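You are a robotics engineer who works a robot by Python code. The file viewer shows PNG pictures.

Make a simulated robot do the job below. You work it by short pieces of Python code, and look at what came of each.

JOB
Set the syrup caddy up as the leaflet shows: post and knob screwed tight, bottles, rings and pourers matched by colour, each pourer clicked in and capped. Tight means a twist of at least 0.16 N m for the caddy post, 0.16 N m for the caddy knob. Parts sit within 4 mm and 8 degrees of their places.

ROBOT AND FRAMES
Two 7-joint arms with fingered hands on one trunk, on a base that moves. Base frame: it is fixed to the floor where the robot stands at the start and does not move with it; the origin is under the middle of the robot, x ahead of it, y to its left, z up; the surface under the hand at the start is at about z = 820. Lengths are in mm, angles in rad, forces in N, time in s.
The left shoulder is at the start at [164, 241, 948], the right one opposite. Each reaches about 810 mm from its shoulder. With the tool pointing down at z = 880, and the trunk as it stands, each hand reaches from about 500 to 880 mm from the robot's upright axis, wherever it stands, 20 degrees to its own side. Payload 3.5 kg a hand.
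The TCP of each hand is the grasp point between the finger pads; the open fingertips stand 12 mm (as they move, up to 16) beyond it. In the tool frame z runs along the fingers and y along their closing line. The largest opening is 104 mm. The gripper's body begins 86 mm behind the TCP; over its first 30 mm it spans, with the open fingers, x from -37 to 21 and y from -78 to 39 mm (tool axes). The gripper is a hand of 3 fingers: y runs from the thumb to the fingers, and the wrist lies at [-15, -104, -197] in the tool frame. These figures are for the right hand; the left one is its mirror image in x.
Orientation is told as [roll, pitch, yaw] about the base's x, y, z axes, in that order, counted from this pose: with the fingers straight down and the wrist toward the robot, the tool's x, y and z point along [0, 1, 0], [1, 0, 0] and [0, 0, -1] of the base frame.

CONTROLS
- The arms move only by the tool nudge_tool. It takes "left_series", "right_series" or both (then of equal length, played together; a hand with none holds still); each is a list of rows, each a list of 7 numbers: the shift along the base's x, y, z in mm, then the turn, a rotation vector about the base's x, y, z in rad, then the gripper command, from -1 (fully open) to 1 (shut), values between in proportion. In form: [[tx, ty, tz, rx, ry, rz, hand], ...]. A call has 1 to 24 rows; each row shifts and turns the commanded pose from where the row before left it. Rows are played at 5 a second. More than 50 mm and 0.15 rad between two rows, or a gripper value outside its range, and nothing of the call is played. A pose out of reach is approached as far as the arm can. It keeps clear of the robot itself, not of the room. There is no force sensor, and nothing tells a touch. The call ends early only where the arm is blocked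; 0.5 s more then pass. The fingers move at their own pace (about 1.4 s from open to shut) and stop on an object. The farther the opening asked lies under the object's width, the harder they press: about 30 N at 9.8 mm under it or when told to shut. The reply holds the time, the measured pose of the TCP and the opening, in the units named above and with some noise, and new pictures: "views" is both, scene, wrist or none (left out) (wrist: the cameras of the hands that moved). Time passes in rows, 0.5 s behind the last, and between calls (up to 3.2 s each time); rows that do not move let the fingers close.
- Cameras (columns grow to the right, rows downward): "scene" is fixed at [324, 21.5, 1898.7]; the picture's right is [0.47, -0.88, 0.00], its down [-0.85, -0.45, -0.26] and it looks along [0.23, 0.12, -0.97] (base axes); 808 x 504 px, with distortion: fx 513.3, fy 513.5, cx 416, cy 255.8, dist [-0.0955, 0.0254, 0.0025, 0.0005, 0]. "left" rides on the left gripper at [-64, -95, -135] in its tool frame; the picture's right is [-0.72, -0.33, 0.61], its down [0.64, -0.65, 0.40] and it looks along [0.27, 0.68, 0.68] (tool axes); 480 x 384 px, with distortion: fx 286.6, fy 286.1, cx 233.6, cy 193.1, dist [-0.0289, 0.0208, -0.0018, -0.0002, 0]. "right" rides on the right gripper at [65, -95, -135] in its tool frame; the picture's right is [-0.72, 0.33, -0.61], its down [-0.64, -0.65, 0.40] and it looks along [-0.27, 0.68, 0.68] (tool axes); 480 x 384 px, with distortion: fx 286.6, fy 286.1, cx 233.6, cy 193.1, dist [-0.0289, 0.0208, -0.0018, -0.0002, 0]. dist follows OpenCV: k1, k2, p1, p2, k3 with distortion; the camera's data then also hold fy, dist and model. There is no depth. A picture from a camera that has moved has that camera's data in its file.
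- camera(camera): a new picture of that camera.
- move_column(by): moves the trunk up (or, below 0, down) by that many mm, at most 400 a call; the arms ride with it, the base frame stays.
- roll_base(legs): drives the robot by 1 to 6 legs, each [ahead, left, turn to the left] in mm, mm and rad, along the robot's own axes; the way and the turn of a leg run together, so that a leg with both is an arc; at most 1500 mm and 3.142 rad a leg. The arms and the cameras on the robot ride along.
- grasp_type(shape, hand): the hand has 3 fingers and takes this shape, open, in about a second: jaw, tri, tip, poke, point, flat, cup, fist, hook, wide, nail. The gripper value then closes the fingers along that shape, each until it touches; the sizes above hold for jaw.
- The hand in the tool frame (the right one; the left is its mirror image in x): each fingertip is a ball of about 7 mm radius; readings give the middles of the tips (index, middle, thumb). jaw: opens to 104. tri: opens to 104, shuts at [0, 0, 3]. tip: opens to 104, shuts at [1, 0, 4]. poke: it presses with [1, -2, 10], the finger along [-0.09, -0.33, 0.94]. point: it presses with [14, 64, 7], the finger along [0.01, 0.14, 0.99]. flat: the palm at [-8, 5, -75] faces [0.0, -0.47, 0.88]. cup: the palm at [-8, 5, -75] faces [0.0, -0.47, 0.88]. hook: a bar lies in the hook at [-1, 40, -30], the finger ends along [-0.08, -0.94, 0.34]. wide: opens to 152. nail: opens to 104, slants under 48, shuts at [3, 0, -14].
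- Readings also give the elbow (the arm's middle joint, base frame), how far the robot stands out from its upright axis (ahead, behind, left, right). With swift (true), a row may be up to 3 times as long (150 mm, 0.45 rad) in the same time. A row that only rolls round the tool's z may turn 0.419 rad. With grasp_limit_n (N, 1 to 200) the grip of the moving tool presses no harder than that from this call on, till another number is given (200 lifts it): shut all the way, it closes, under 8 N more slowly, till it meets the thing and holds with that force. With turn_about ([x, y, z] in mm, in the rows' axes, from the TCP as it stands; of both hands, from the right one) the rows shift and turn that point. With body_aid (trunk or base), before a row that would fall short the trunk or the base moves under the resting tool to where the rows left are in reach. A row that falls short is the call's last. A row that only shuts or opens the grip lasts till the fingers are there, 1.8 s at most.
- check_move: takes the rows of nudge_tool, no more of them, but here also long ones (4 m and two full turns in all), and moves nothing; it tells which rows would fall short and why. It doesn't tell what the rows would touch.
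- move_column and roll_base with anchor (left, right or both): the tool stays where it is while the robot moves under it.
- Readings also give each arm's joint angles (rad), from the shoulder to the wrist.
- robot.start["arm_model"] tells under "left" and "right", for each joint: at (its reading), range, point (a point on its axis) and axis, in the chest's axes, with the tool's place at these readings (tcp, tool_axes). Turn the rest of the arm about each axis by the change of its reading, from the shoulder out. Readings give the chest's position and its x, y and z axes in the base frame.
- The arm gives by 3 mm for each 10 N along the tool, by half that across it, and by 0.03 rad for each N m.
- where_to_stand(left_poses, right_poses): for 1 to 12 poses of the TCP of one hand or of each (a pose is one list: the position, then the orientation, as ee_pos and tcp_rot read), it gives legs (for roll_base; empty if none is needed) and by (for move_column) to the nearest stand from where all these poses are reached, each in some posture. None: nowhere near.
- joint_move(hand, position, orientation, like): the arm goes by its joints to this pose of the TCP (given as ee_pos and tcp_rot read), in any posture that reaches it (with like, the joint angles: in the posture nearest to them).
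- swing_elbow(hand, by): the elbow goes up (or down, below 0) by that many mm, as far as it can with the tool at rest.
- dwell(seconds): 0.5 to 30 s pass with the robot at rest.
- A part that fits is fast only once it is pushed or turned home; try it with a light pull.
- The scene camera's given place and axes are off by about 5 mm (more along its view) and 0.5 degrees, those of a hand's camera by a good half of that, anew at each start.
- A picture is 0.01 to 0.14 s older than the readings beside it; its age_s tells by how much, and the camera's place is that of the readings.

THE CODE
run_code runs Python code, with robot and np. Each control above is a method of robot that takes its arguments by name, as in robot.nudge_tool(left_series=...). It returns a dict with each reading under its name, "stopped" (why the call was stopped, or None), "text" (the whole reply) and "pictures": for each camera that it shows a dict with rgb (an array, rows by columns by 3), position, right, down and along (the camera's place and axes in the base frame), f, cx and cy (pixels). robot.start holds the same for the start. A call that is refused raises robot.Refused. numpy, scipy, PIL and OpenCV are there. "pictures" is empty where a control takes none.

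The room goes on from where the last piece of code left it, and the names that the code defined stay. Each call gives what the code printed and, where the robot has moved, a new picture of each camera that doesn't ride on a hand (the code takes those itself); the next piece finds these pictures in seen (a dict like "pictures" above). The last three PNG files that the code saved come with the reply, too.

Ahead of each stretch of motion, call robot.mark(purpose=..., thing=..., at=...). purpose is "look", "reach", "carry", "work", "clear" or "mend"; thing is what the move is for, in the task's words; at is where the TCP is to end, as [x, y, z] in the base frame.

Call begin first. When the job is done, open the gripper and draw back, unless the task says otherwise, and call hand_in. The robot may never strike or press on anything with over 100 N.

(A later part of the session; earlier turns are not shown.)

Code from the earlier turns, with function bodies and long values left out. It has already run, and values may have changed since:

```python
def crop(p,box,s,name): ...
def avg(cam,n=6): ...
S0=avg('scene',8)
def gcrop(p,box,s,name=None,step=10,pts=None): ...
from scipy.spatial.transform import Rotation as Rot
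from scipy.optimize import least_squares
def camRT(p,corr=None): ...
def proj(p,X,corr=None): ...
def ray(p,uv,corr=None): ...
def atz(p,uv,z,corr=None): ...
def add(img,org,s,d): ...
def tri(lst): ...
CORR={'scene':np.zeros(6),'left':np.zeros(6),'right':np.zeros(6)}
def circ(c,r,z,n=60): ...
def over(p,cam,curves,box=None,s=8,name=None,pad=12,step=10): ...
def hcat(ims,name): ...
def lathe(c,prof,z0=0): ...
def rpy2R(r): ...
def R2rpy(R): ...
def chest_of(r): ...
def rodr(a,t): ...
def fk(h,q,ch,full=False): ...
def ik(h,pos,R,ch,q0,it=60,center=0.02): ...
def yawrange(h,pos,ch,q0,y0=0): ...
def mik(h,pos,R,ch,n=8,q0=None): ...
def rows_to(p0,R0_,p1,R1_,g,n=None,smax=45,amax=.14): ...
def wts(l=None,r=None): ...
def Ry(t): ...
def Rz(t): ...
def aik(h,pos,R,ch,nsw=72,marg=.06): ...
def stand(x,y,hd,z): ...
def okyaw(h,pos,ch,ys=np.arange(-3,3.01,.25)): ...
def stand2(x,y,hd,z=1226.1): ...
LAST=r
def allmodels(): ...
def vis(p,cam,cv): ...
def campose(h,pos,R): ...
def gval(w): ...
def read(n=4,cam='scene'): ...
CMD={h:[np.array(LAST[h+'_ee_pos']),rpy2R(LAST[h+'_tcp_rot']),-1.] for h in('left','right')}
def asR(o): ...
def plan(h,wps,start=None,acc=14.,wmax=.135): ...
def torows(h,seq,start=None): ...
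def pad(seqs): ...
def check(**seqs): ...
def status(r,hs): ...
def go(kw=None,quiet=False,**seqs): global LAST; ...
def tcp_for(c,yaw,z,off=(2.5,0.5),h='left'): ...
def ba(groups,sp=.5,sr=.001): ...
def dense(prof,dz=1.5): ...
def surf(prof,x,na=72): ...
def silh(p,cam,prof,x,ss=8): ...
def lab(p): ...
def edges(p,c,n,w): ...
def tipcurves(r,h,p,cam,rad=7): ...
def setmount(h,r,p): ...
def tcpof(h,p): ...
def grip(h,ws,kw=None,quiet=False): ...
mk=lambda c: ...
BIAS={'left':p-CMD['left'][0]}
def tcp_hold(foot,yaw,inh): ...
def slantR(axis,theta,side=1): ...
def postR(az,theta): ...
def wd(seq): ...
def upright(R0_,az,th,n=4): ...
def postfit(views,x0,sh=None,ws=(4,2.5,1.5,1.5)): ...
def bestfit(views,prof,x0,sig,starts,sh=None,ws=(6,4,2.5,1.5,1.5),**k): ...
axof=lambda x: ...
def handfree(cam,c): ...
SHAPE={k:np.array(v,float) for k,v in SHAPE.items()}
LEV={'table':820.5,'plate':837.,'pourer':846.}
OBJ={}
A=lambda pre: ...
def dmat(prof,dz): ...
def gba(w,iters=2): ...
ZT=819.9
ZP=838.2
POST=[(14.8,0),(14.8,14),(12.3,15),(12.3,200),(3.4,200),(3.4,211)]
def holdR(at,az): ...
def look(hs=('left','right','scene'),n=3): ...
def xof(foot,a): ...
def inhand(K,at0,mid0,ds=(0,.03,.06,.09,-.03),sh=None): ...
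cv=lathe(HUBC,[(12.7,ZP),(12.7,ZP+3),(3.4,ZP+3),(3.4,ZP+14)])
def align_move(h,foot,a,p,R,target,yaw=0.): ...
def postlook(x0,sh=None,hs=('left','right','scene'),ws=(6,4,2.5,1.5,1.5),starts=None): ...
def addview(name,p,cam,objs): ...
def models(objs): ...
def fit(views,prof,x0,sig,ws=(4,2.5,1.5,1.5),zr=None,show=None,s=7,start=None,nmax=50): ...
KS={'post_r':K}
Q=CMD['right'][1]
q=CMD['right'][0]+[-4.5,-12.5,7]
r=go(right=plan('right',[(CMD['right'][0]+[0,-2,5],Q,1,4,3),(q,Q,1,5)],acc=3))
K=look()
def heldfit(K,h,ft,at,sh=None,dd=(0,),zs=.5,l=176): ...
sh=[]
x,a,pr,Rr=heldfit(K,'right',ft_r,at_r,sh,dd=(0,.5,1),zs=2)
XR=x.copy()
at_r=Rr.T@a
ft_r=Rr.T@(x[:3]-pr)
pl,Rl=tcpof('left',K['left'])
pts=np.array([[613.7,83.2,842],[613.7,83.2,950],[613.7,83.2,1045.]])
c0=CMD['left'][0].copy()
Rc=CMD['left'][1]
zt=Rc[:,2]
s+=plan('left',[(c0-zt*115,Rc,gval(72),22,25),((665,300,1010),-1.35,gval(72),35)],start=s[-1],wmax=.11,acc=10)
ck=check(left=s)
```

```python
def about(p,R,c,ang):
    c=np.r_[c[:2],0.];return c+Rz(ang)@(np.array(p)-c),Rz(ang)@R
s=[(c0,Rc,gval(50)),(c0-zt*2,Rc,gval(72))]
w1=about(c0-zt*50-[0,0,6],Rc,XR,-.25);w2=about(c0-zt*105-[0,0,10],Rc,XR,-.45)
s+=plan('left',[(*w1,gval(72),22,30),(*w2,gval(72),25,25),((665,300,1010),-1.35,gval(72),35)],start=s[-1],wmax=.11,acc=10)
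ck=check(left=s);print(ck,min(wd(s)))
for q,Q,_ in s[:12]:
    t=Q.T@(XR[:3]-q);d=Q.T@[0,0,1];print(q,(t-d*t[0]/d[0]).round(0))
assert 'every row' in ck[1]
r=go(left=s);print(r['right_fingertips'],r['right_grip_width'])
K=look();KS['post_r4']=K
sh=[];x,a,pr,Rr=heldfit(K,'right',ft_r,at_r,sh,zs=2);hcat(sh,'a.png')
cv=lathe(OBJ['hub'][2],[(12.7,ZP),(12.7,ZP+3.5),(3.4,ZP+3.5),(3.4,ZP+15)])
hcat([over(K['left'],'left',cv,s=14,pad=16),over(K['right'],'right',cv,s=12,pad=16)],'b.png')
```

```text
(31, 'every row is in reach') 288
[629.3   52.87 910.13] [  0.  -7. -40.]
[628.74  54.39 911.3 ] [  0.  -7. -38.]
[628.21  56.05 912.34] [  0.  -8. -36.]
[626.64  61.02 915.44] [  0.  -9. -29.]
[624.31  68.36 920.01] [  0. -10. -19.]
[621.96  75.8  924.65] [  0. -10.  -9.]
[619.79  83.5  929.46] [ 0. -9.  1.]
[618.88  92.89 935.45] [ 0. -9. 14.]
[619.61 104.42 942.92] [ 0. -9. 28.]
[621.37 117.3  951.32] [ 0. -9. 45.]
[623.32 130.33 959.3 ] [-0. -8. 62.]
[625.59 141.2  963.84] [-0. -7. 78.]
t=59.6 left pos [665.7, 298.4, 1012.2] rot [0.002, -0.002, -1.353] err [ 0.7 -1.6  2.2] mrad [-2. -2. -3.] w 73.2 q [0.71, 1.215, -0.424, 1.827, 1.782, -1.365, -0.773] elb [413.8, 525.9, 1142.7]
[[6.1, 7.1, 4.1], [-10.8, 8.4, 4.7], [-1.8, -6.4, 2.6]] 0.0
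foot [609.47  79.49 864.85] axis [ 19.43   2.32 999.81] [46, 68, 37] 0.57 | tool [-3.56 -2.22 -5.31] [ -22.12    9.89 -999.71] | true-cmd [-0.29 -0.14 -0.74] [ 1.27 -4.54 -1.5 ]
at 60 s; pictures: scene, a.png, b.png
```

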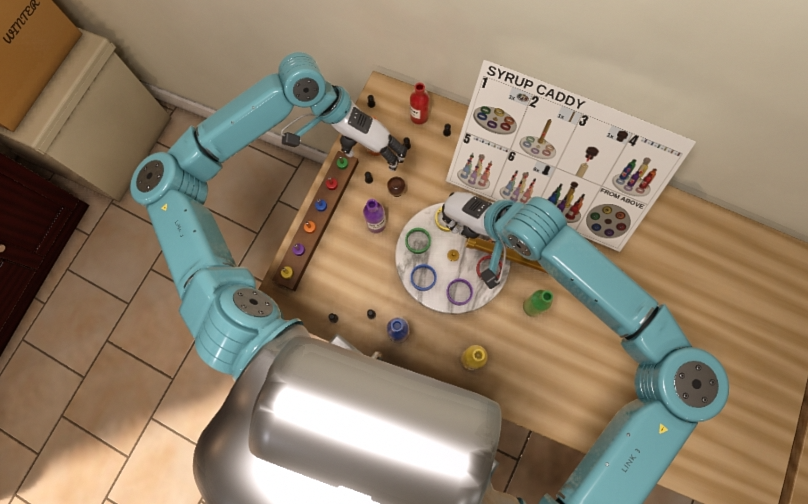

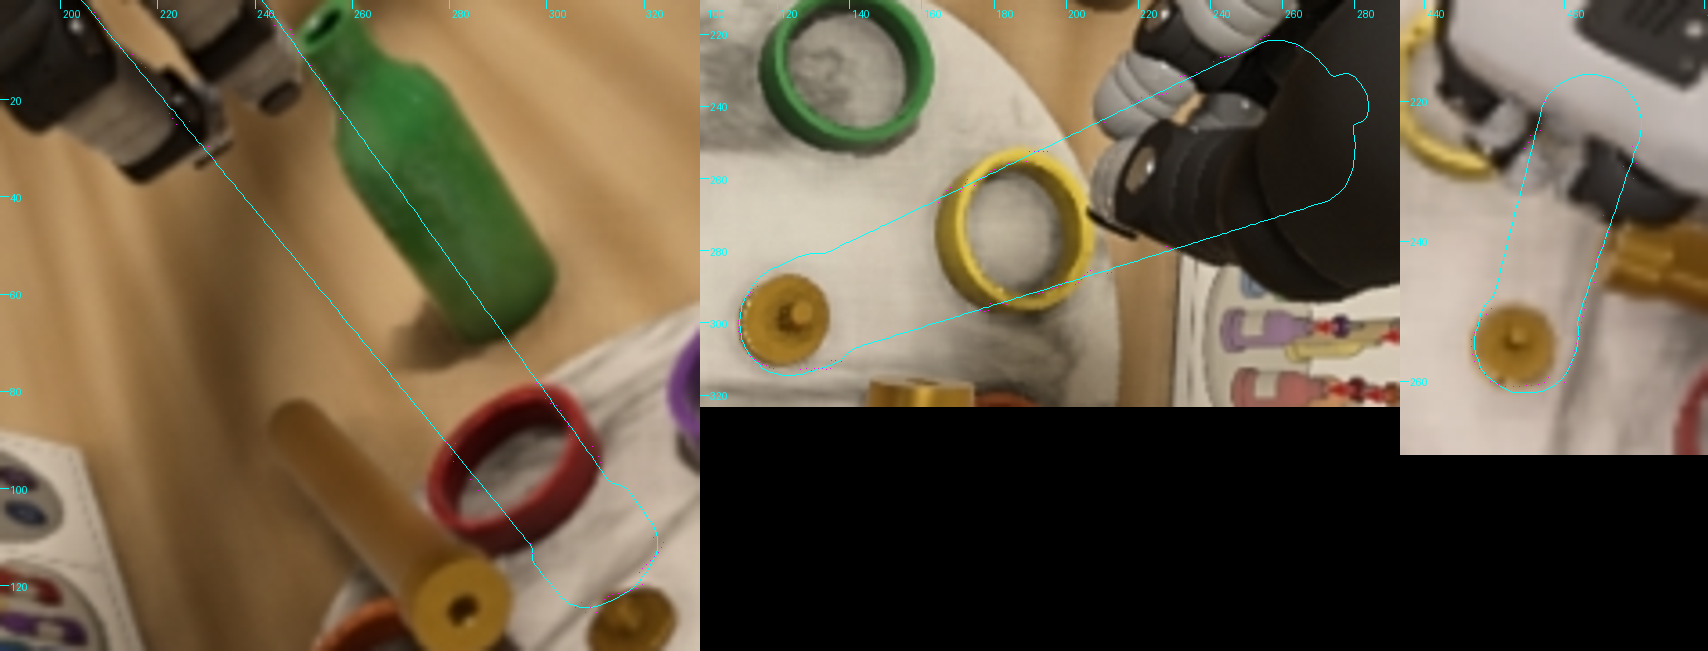

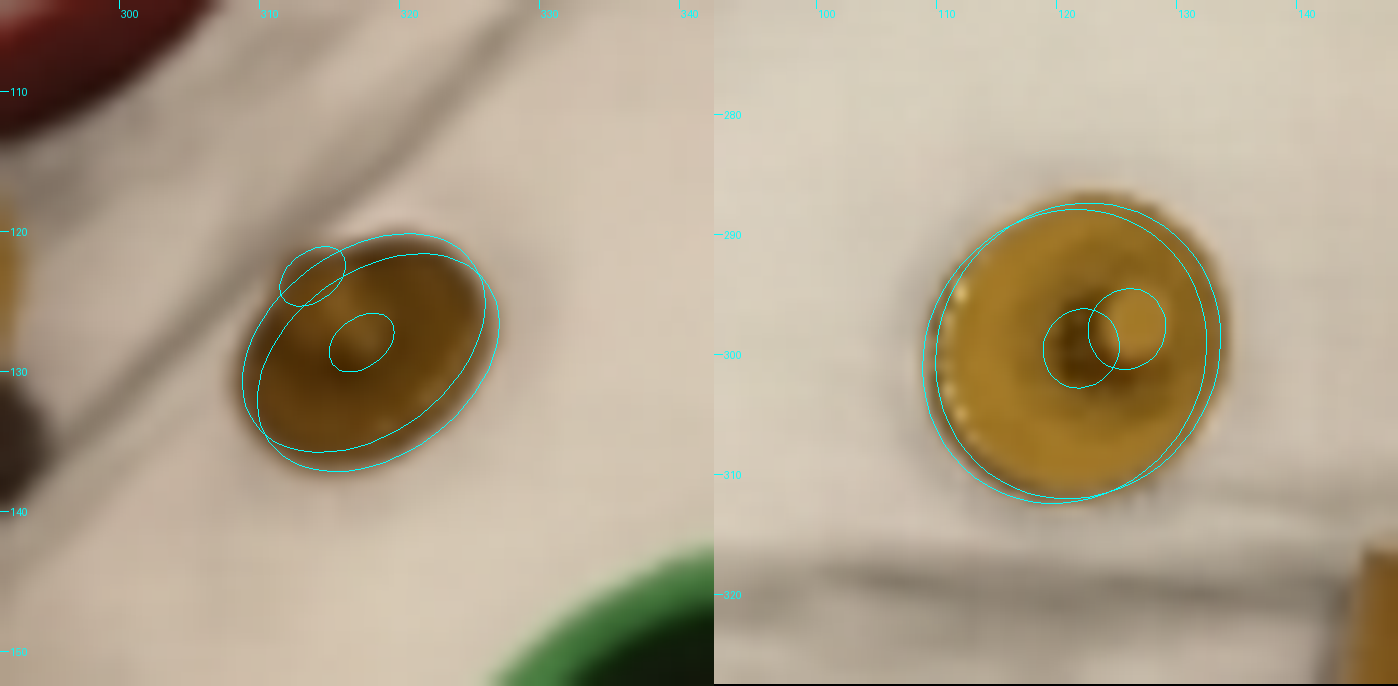

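```python
hcat([gcrop(KS[k]['right'],(185,190,295,310),5.5,step=20) for k in('post_r','post_r2','post_r3')],'a.png')
hcat([gcrop(KS['post_r']['left'],(120,0,320,110),3,step=20),gcrop(KS['post_r2']['left'],(120,0,320,110),3,step=20),gcrop(KS['post_r3']['left'],(165,0,365,110),3,step=20)],'b.png')
hcat([gcrop(K['scene'],(390,160,640,340),4,step=20),gcrop(K['right'],(0,190,260,384),3.5,step=20)],'c.png')
```

```text
at 60 s; pictures: a.png, b.png, c.png
```

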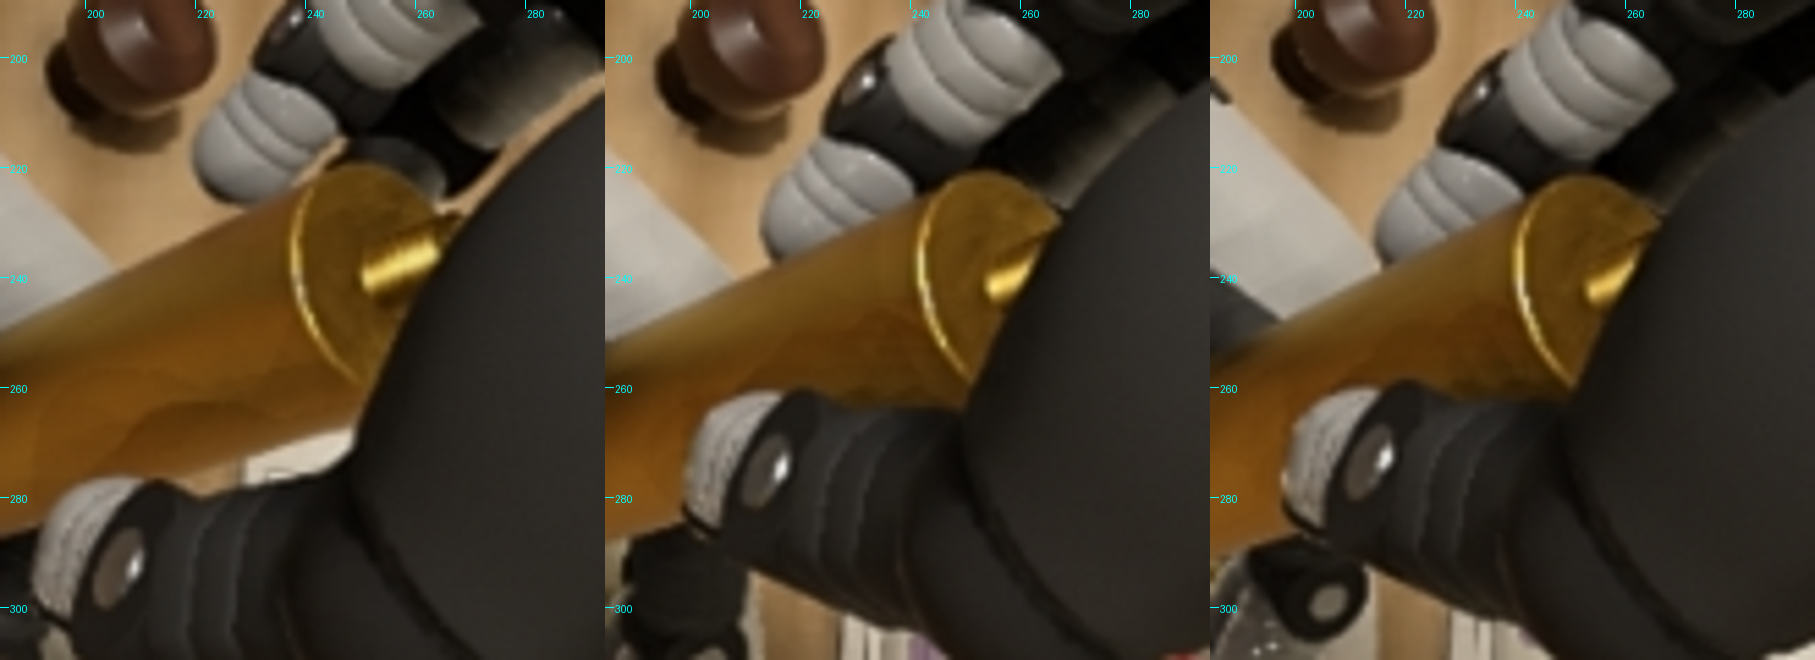

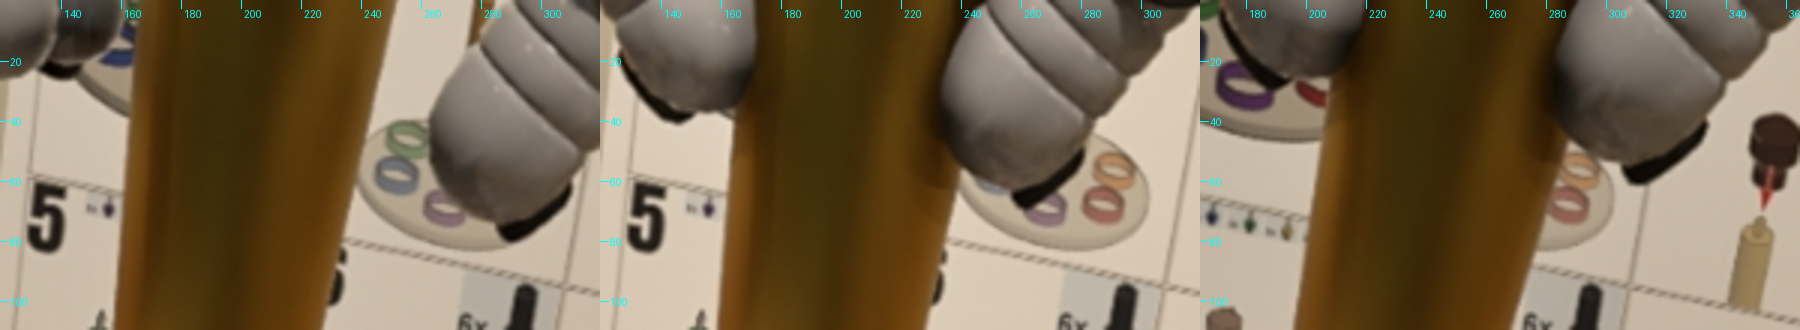

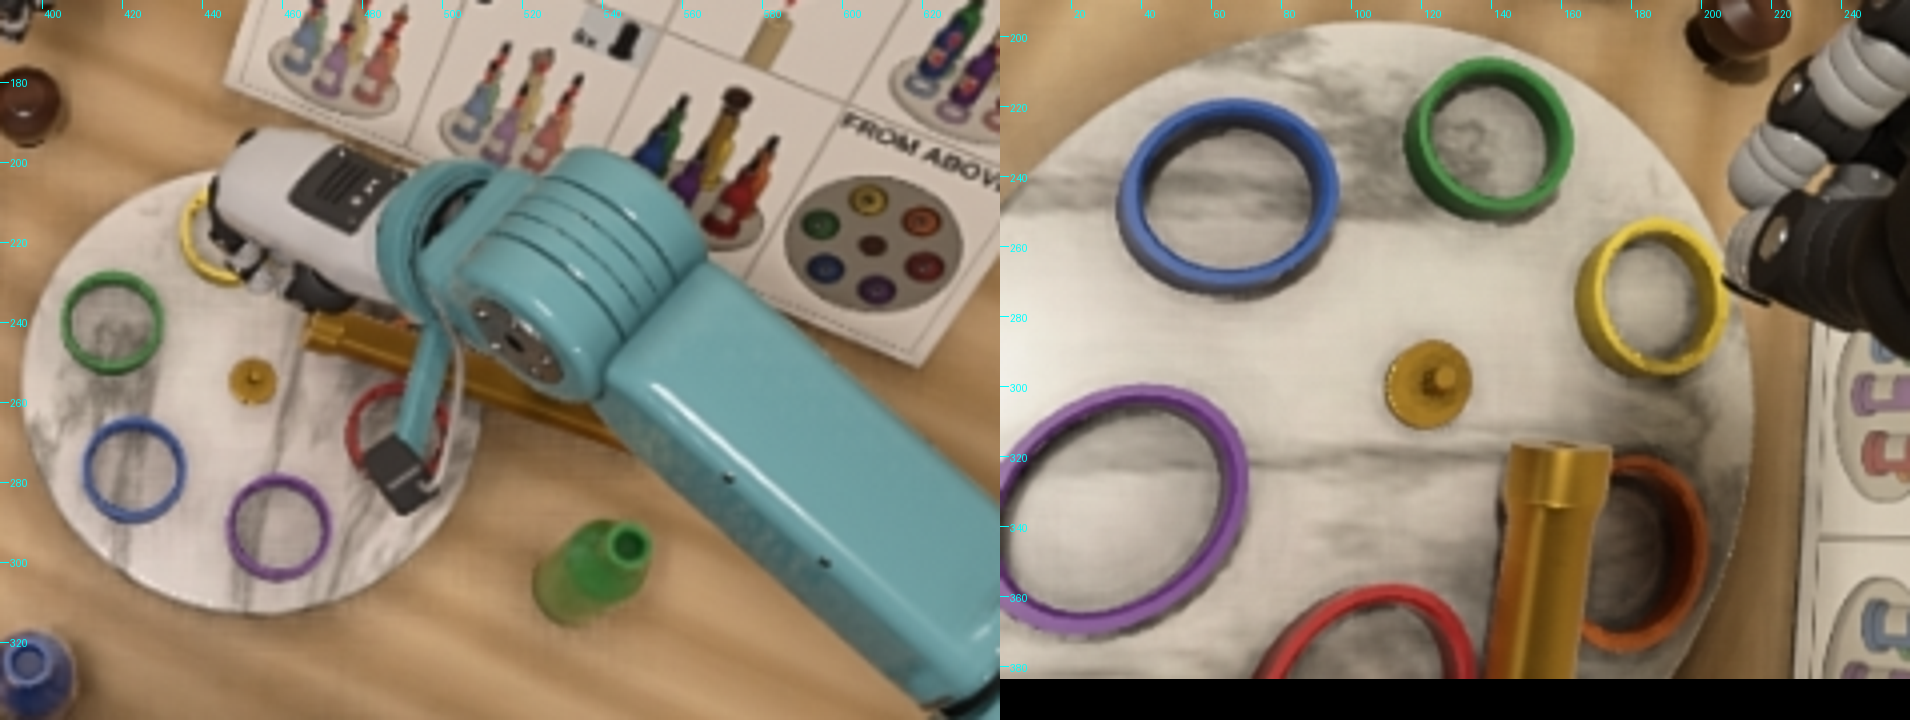

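```python
KS['fallen']=K
robot.mark(purpose='mend',thing='caddy post',at=[690,-250,1080])
s=plan('right',[((640,-40,1075),1.3,gval(60),40,60),((690,-250,1080),1.35,gval(60),40)])
print(check(right=s));r=go(right=s)
K=look();KS['fallen2']=K
hcat([gcrop(K['scene'],(430,190,640,340),4.5,step=20),gcrop(K['right'],(60,40,300,300),3.5,step=20)],'a.png');gcrop(K['left'],(200,40,360,190),6,'b.png',step=20)
```

```text
(12, 'every row is in reach')
t=62.7 right pos [691.0, -249.5, 1079.8] rot [0.002, -0.004, 1.35] err [ 1.   0.5 -0.2] mrad [4. 1. 0.] w 58.9 q [1.66, 0.717, -1.351, 1.253, 2.028, -1.395, -0.984] elb [415.3, -425.4, 1228.9]
at 63 s; pictures: scene, a.png, b.png
```

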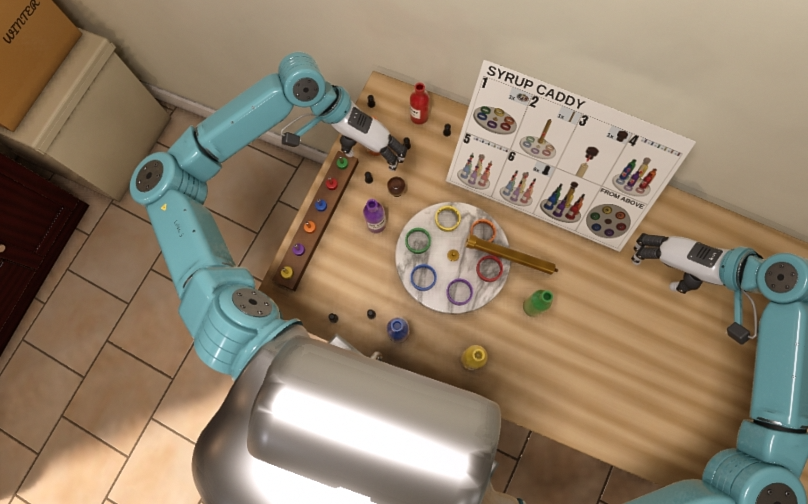

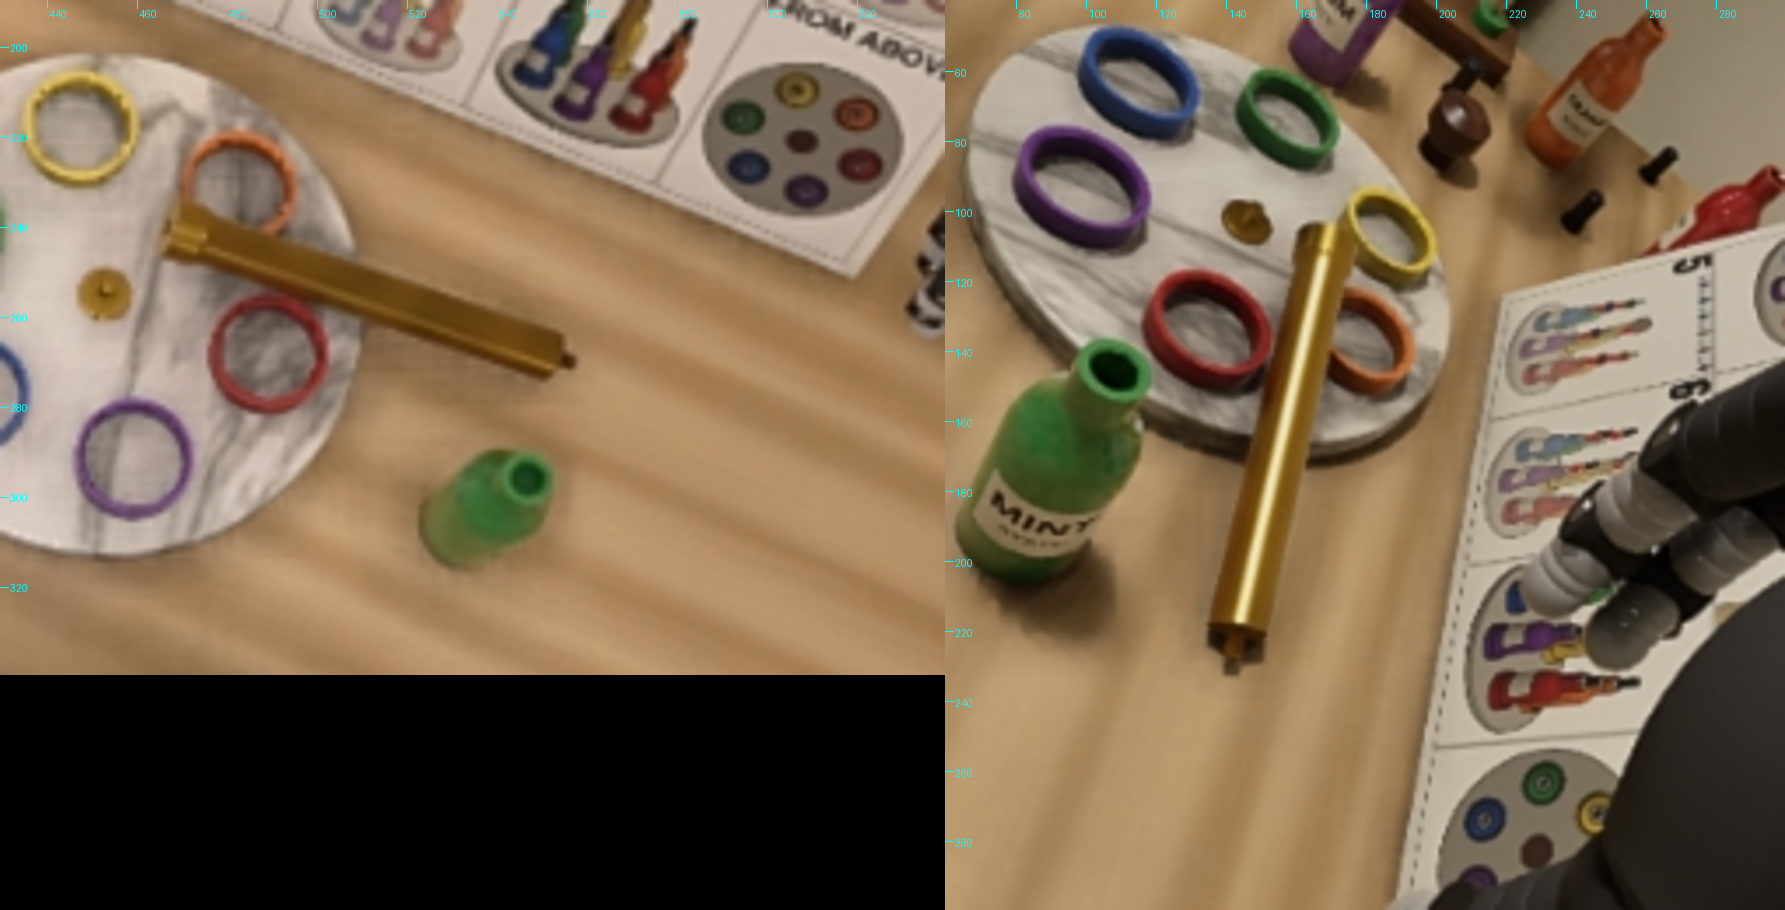

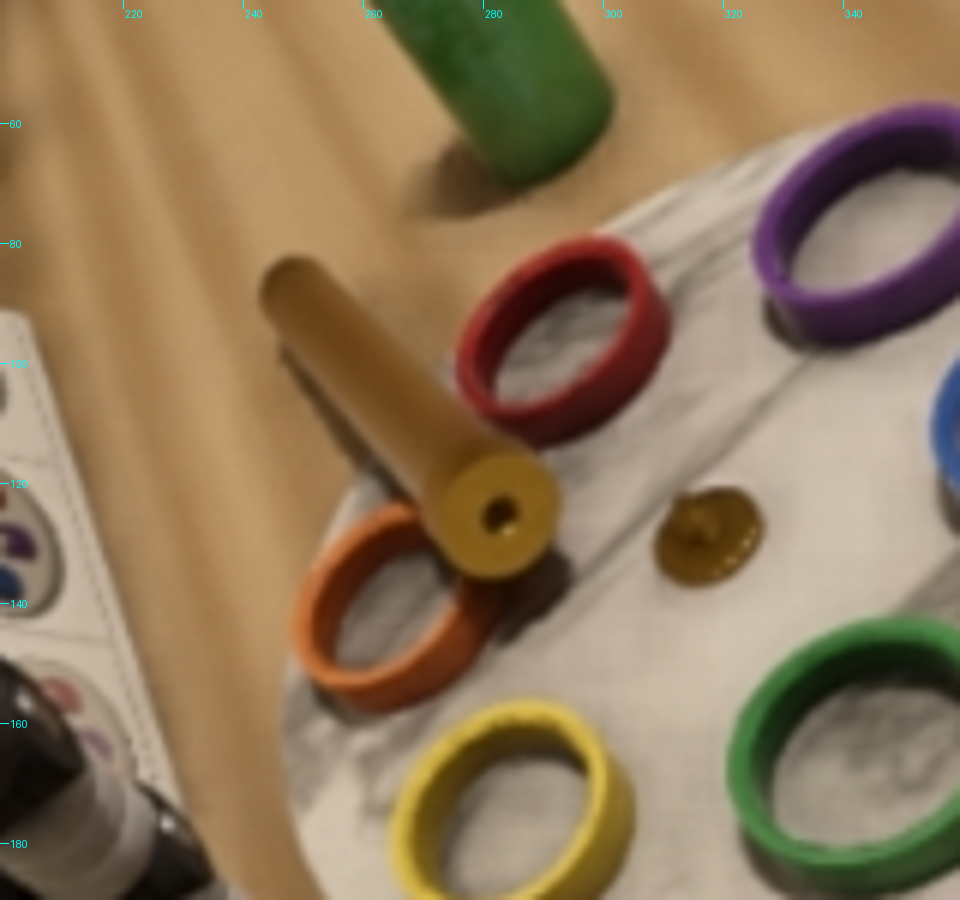

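```python
ft=tri([(K['left'],(200+500/6-.5,40+515/6-.5),CORR['left']),(K['scene'],(430+170/4.5-.5,190+230/4.5-.5),CORR['scene'])])
top=tri([(K['right'],(60+(1237-945)/3.5-.5,40+638/3.5-.5),CORR['right']),(K['scene'],(430+556/4.5-.5,190+357/4.5-.5),CORR['scene'])]);print(ft,top,np.linalg.norm(ft-top))
a=(top-ft)/np.linalg.norm(top-ft)
sh=[];x,n,e=fit([(K[h],h) for h in K]+[(KS['fallen']['right'],'right')],POST,xof(ft,a),[5,5,5,.1,.1,.3],ws=(5,3,2,1.5,1.5),show=sh);ax=axof(x);hcat(sh,'a.png')
print('foot',x[:3],'axis',ax*1000,'top',x[:3]+200*ax,'mid',x[:3]+100*ax,n,e);XL=x.copy()
print('leaflet corner now',atz(K['scene'],(430+853/4.5-.5,190+277/4.5-.5),823,CORR['scene']),'before',atz(S0,(430+945/5-.5,50+1019/5-.5),823,CORR['scene']))
g=x[:3]+99*ax
for th,roll in((0,0),(0,.2),(.12,0),(.12,.2),(0,-.3)):
    Rg=Rot.from_rotvec(-ax*roll).as_matrix()@slantR(ax,th)
    print(th,roll,'cam',g+Rg@[-64,-95,-135],'wrist',g+Rg@[15,-104,-197],'tips',(g+np.array([[-8.5,27,0],[8.5,27,0],[-2,-27,0]])@Rg.T).round(0).tolist())
```

```text
[649.56  69.33 870.11] [ 694.62 -121.92  829.35] 200.6703227737417
foot [650.49  69.22 868.94] axis [ 220.26 -954.03 -203.24] top [ 694.54 -121.59  828.29] mid [672.51 -26.19 848.61] [103, 218, 180, 139] 0.25287356662009597
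leaflet corner now [ 805.32 -236.97  823.  ] before [ 799.9  -237.85  823.  ]
0 0 cam [ 600.   -134.4   967.99] wrist [ 576.66  -73.33 1044.75] tips [[700.0, -27.0, 847.0], [697.0, -11.0, 851.0], [646.0, -33.0, 848.0]]
0 0.2 cam [ 628.71 -131.14  983.83] wrist [ 617.58  -67.37 1061.14] tips [[700.0, -26.0, 842.0], [696.0, -10.0, 845.0], [647.0, -34.0, 854.0]]
0.12 0 cam [ 603.06 -147.67  956.35] wrist [ 581.9   -96.01 1040.31] tips [[700.0, -27.0, 846.0], [697.0, -11.0, 852.0], [646.0, -33.0, 848.0]]
0.12 0.2 cam [ 630.11 -144.83  972.36] wrist [ 622.89  -90.03 1056.69] tips [[699.0, -26.0, 841.0], [696.0, -10.0, 846.0], [647.0, -34.0, 853.0]]
0 -0.3 cam [ 563.7  -135.66  934.6 ] wrist [ 522.65  -77.55 1006.04] tips [[700.0, -29.0, 855.0], [696.0, -13.0, 858.0], [647.0, -31.0, 841.0]]
at 63 s; pictures: none, as the robot has not moved
```

```python
ft=np.array([650.5,69.2,869.2]);top=atz(K['scene'],proj(K['scene'],x[:3]+200*ax,CORR['scene'])[0],832,CORR['scene']);print(top)
top=np.array([693.8,-121.8,832.]);ax=(top-ft)/np.linalg.norm(top-ft);XL=xof(ft,ax);g=ft+104*ax
Rg=Rot.from_rotvec(-ax*.12).as_matrix()@slantR(ax,0.)
pl,Rl=tcpof('left',K['left']);print(pl-CMD['left'][0])
tg=g-Rg@[1.5,1,2.2]-np.array([-1,-.5,1.])
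robot.mark(purpose='mend',thing='caddy post',at=[float(v) for v in tg])
pre=tg-Rg[:,2]*38
s=plan('left',[((680,60,1000),-.2,gval(52),40,80),(pre-Rg[:,2]*35,Rg,gval(48),35,25),(pre,Rg,gval(48),16)],wmax=.11,acc=10)
ck=check(left=s);print(ck,min(wd(s)));assert 'every row' in ck[1]
r=go(left=s)
K=look();KS['pre2']=K;pl,Rl=tcpof('left',K['left']);print(pl-CMD['left'][0],Rot.from_matrix(Rl@CMD['left'][1].T).as_rotvec()*1000)
sh=[];x,n,e=fit([(K['left'],'left',lambda c:handfree('left',c)),(KS['fallen2']['scene'],'scene'),(KS['fallen2']['right'],'right'),(KS['fallen']['right'],'right'),(KS['fallen2']['left'],'left')],POST,XL,[3,3,3,.03,.03,.3],ws=(4,3,2,1.5,1.5),show=sh);a=axof(x);hcat(sh[:1]+[gcrop(K['right'],(0,0,300,300),2.4,step=40)],'a.png')
print('foot',x[:3],'axis',a*1000,'top',x[:3]+200*a,'g',x[:3]+104*a,g,n,e)
```

```text
[ 693.27 -121.1   832.  ]
[-1.17 -0.77  2.15]
(23, 'every row is in reach') 321
t=67.8 left pos [680.5, -38.5, 889.6] rot [0.189, 0.116, 0.246] err [ 0.7 -0.7  1.8] mrad [ 0. -2.  1.] w 48.6 q [1.185, -0.007, -1.335, 1.34, 0.496, -1.852, 1.496] elb [544.3, 190.7, 1086.1]
[-1.66 -0.39  1.59] [ 0.92 -2.44  0.1 ]
foot [650.4   69.05 869.04] axis [ 218.53 -953.56 -207.29] top [ 694.1  -121.67  827.59] g [673.13 -30.12 847.49] [673.09 -30.44 849.79] [300, 175, 152, 118, 94] 0.3085721410757932
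at 68 s; pictures: scene, a.png
```

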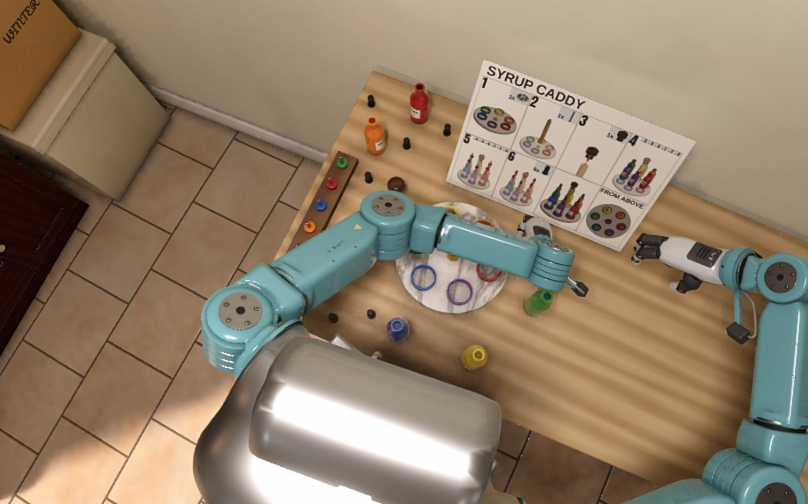

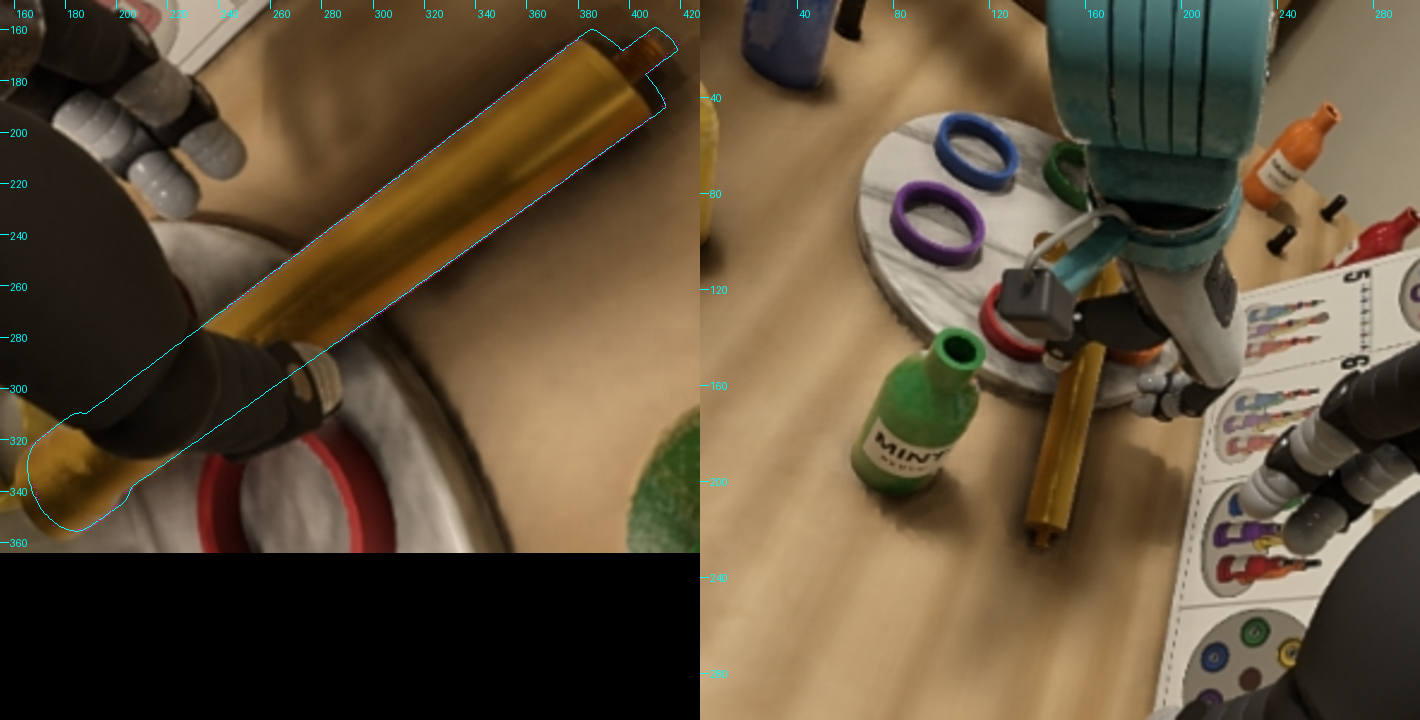

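```python
V=[(K['left'],'left',lambda c:handfree('left',c)),(KS['fallen2']['scene'],'scene'),(KS['fallen2']['right'],'right'),(KS['fallen']['right'],'right'),(KS['fallen2']['left'],'left')]
for d in(0,-2,-4):
  for dz in(0,3):
    x0=XL.copy();x0[:3]+=ax*d+[0,0,dz]
    x,n,e=fit(V,POST,x0,[3,3,3,.03,.03,.3],ws=(3,2,1.5,1.5));a=axof(x);print(d,dz,x[:3],x[:3]+200*a,x[:3]+104*a,x[5].round(2),n,round(e,2))
sh=[];x,n,e=fit(V,POST,x,[3,3,3,.03,.03,.3],ws=(1.5,),show=sh);hcat(sh[:3],'a.png')
hcat([over(K['left'],'left',models(['R_red','plate','R_orange'])+lathe(OBJ['B_green'][2],[(21.3,0),(21.3,80)],ZT),(140,140,480,384),3.2,step=40),over(KS['fallen2']['right'],'right',models(['R_red','plate','R_orange','B_green']),(50,80,220,250),4.5,step=40)],'b.png')
```

```text
0 0 [650.41  69.01 868.99] [ 694.12 -121.71  827.57] [673.14 -30.16 847.45] 0.37 [302, 174, 154, 120, 94] 0.31
0 3 [650.39  69.   869.04] [ 694.11 -121.7   827.57] [673.12 -30.16 847.47] 0.38 [300, 173, 152, 119, 95] 0.3
-2 0 [650.4   69.02 869.01] [ 694.1 -121.7  827.6] [673.12 -30.16 847.48] 0.38 [303, 176, 149, 118, 94] 0.3
-2 3 [649.69  70.53 870.3 ] [ 693.54 -120.07  828.49] [672.49 -28.58 848.56] 0.33 [308, 189, 143, 119, 81] 0.32
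-4 0 [649.36  71.28 870.93] [ 693.31 -119.23  828.81] [672.21 -27.79 849.03] 0.31 [313, 188, 165, 128, 60] 0.35
-4 3 [649.5   70.98 870.67] [ 693.35 -119.6   828.75] [672.3  -28.12 848.87] 0.31 [312, 193, 162, 126, 74] 0.33
at 68 s; pictures: a.png, b.png
```

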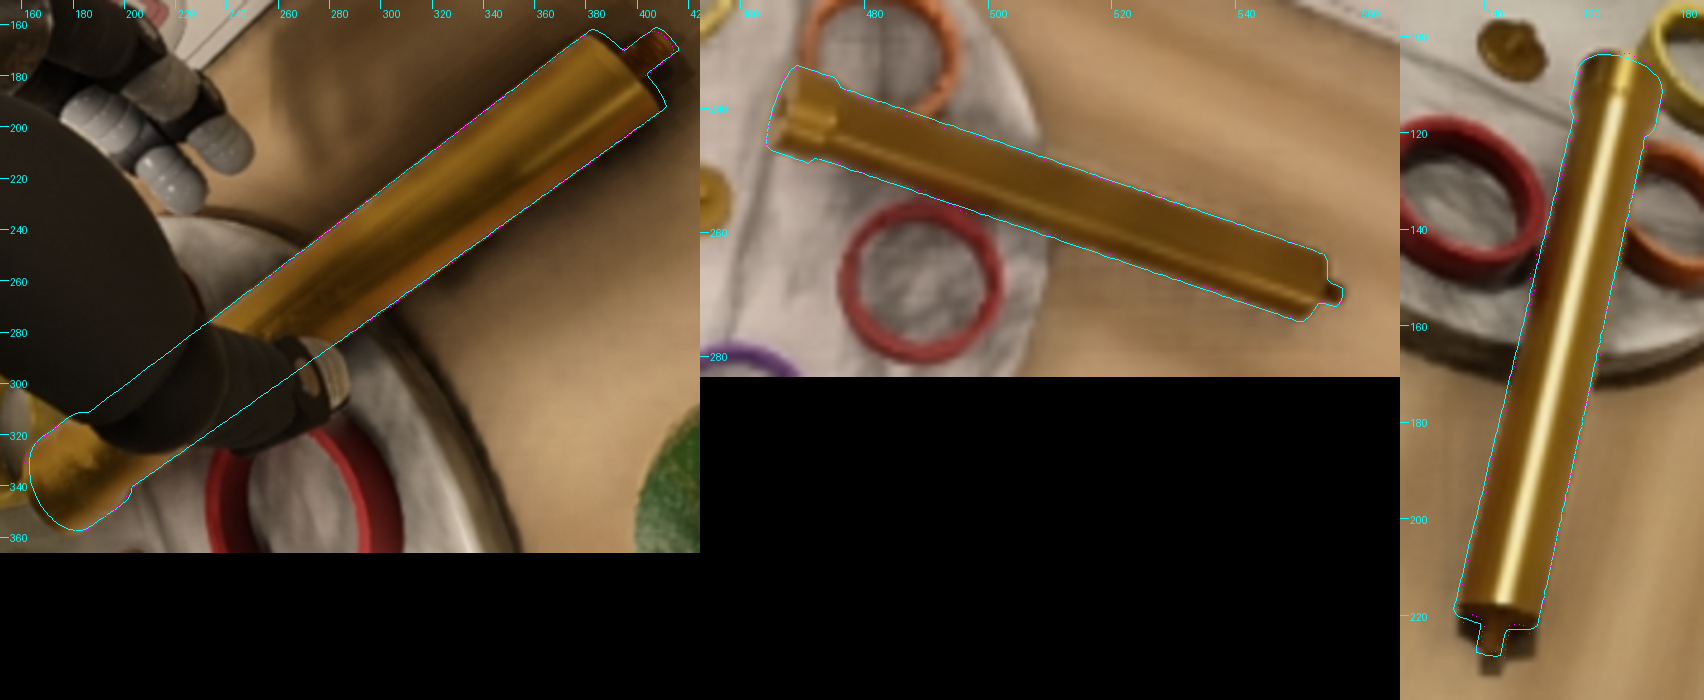

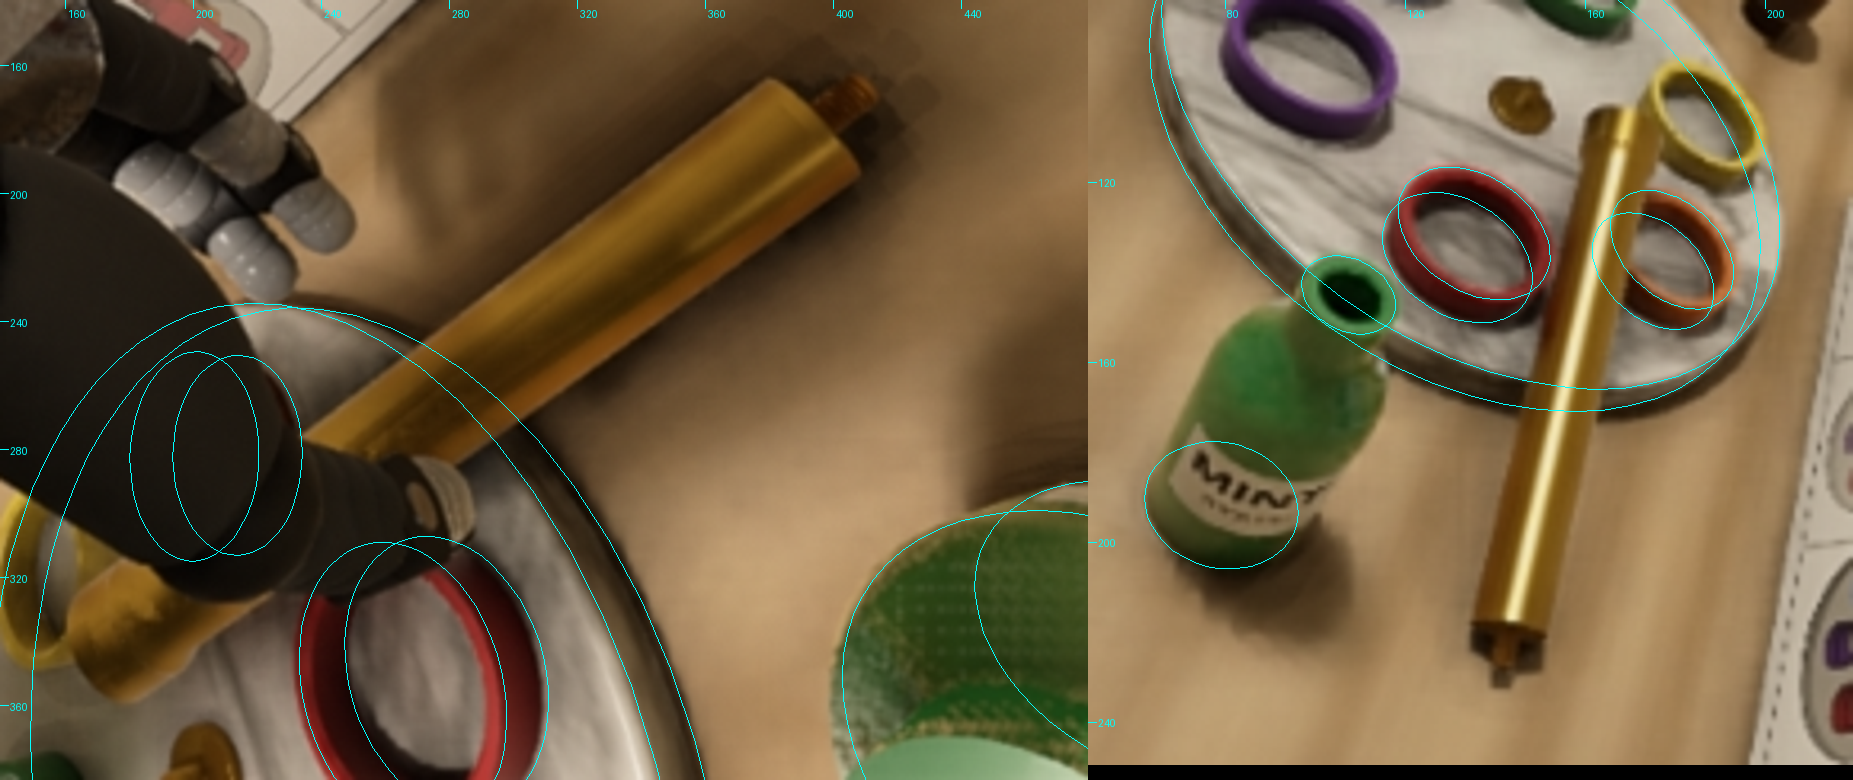

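```python
def register(p,cam,objs,ws=(4,3,2,1.5),sg=(1.3,.002),mask=None,verbose=True):
    s2=np.array([sg[0]]*3+[sg[1]]*3);E=np.zeros(6);keep=CORR[cam].copy();lab(p)
    for w in ws:
        CORR[cam]=keep+E;D=[]
        for o in objs:
            ty,lv,xy=OBJ[o];pr=dense(SHAPE[ty].tolist());x=np.r_[xy,LEV[lv],0,0,0]
            M,t=camRT(p);S=surf(pr,x).reshape(-1,3)
            if (((S-t)@M)[:,2]/np.linalg.norm(S-t,axis=1)).min()<.3:continue
            c,n,idx,u0=silh(p,cam,pr,x,ss=3 if ty=='plate' else 6);e,ok,gm=edges(p,c,n,w);ok&=handfree(cam,c)
            if mask is not None:ok&=mask(c)
            if ok.sum()>4:D.append((S[idx[ok]],n[ok],(c+n*e[:,None]-(c-u0))[ok],np.sqrt(np.clip(gm[ok]/25,0,1))*min(1,np.sqrt(30/ok.sum()))))
        CORR[cam]=keep
        if not D:return p
        X,N,T_,W=[np.concatenate([d[k] for d in D]) for k in range(4)]
        raw=lambda y:((proj(p,X,keep+y*s2)-T_)*N).sum(1)
        def res(y):r=raw(y);return np.r_[y,W*np.sign(r)*np.sqrt(np.log1p((r/.5)**2))*.5/.4]
        y=least_squares(res,E/s2).x;E=y*s2
    M,t=camRT(p,E);q=dict(p);q['position']=t;q['right'],q['down'],q['along']=M.T
    if verbose:print('reg',cam,'shift',t-p['position'],'mrad',E[3:]*1000,'n',len(X),'med %.2f'%np.median(np.abs(raw(y))))
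    return q
RG=A('R_')+['plate','hub']
Kl=register(K['left'],'left',['R_red','plate','B_green'])
V=[(Kl,'left',lambda c:handfree('left',c)),(KS['fallen2']['scene'],'scene'),(register(KS['fallen2']['right'],'right',RG+['B_green','B_orange','knob']),'right'),(register(KS['fallen']['right'],'right',RG),'right'),(register(KS['fallen2']['left'],'left',RG+['B_green']),'left')]
sh=[];x,n,e=fit(V,POST,x,[3,3,3,.03,.03,.3],ws=(3,2,1.5,1.5),show=sh);a=axof(x);print(x[:3],x[:3]+200*a,x[:3]+104*a,x[5].round(2),n,round(e,2))
pl2,Rl2=tcpof('left',Kl);print('TCP',pl2,'vs cmd',pl2-CMD['left'][0])
hcat([sh[0],over(Kl,'left',tipcurves(LAST,'left',K['left'],'left'),s=6)],'a.png')
```

```text
reg left shift [-0.32 -0.63 -0.6 ] mrad [3.22 2.09 0.89] n 334 med 0.55
reg right shift [-0.55  0.32 -0.32] mrad [-0.8  -0.71 -0.94] n 1176 med 0.22
reg right shift [-0.29 -0.65  0.44] mrad [0.38 0.5  0.19] n 950 med 0.14
reg left shift [-0.33 -0.53 -0.24] mrad [ 0.41  1.69 -0.19] n 1261 med 0.20
[649.18  70.69 871.09] [ 692.78 -119.9   828.99] [671.85 -28.42 849.2 ] 0.28 [364, 177, 243, 123, 109] 0.24
TCP [678.24 -39.31 888.65] vs cmd [-1.55 -1.48  0.81]
at 68 s; pictures: a.png
```

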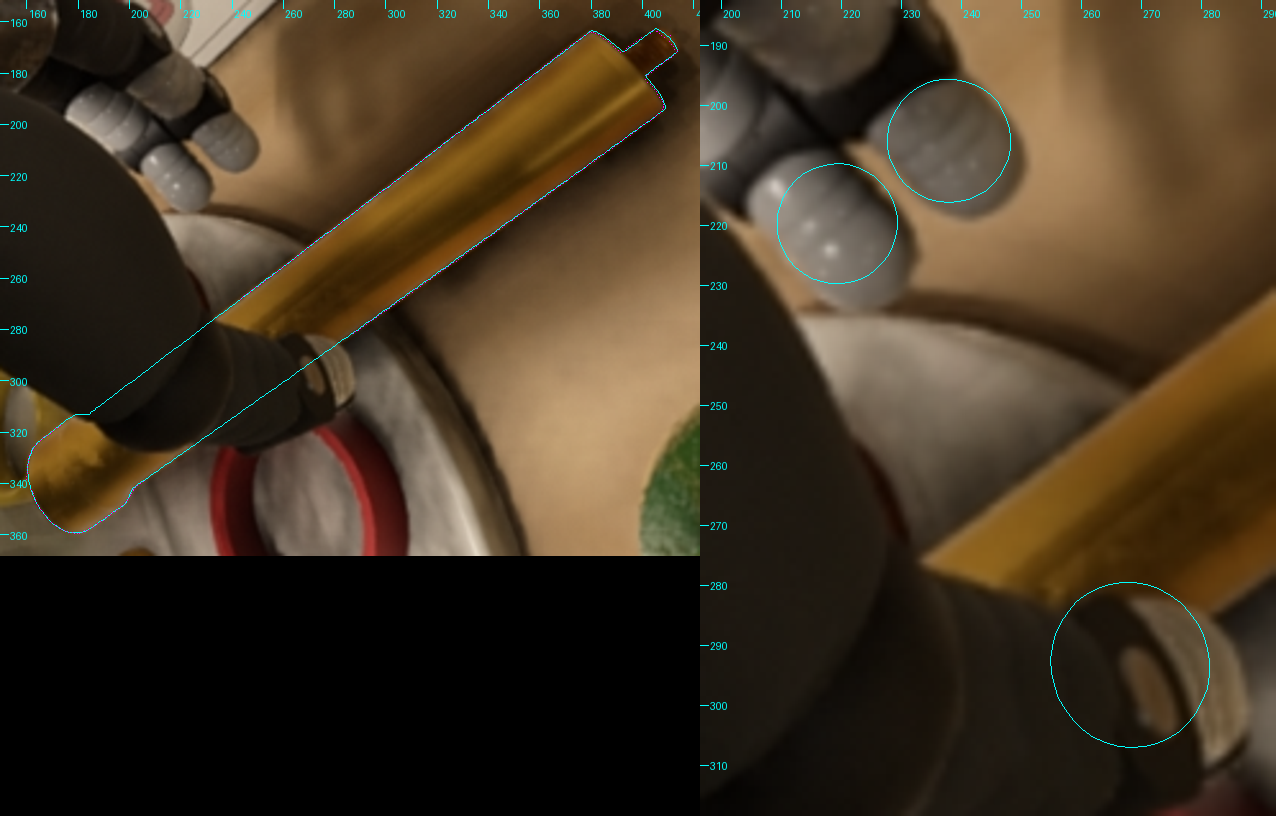

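```python
def tipcurves(r,h,p,rad=7):
    pos,R=tcpof(h,p);t=camRT(p,CORR[h])[1];o=[]
    for f in r[h+'_fingertips']:
        c=pos+R@np.array(f);d=(c-t)/np.linalg.norm(c-t);u=np.cross(d,[0,0,1]);u/=np.linalg.norm(u);v=np.cross(d,u);a=np.linspace(0,6.29,40)
        o.append(c+rad*(np.cos(a)[:,None]*u+np.sin(a)[:,None]*v))
    return o
i1=over(K['left'],'left',tipcurves(LAST,'left',K['left']),s=6);i2=over(K['right'],'right',tipcurves(LAST,'right',K['right']),s=5)
hcat([i1,i2],'b.png')
XL=x.copy();ax=a;g=XL[:3]+104*ax+[0,0,.2]
Rg=Rot.from_rotvec(-ax*.12).as_matrix()@slantR(ax,0.)
tg=g-Rg@[1.5,1,2.4]-(pl2-CMD['left'][0])
r=go(left=plan('left',[(tg-Rg[:,2]*12,Rg,gval(44),14,5),(tg,Rg,gval(36),7)],acc=8));print(r['left_fingertips'])
K=look();KS['pre3']=K
Kl=register(K['left'],'left',['R_red','plate','B_green']);pl,Rl=tcpof('left',Kl);print('g in tool',Rl.T@(g-pl),Rl.T@ax)
sh=[];x,n,e=fit([(K['left'],'left',lambda c:handfree('left',c))],POST,XL,[1.5,1.5,1.5,.003,.003,.05],ws=(4,3,2,1.5,1.5),show=sh);a=axof(x);pl,Rl=tcpof('left',K['left']);print('g in tool, own camera',Rl.T@(x[:3]+104*a-pl))
hcat(sh+[gcrop(K['right'],(80,110,230,240),6,step=20)],'a.png')
```

```text
t=69.3 left pos [671.5, -29.2, 852.7] rot [0.209, 0.12, 0.248] err [-1.7 -0.2  2. ] mrad [-5.  1. -2.] w 34.6 q [1.124, 0.005, -1.37, 1.312, 0.457, -1.803, 1.504] elb [532.8, 195.0, 1068.6]
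[[-5.6, 25.6, 3.3], [10.8, 24.7, 4.4], [0.5, -26.2, 3.8]]
reg left shift [ 0.44  0.53 -0.35] mrad [4.75 2.89 0.97] n 367 med 0.46
g in tool [1.26 0.97 2.71] [-1.    0.01  0.01]
g in tool, own camera [1.39 0.84 2.49]
at 69 s; pictures: scene, b.png, a.png
```

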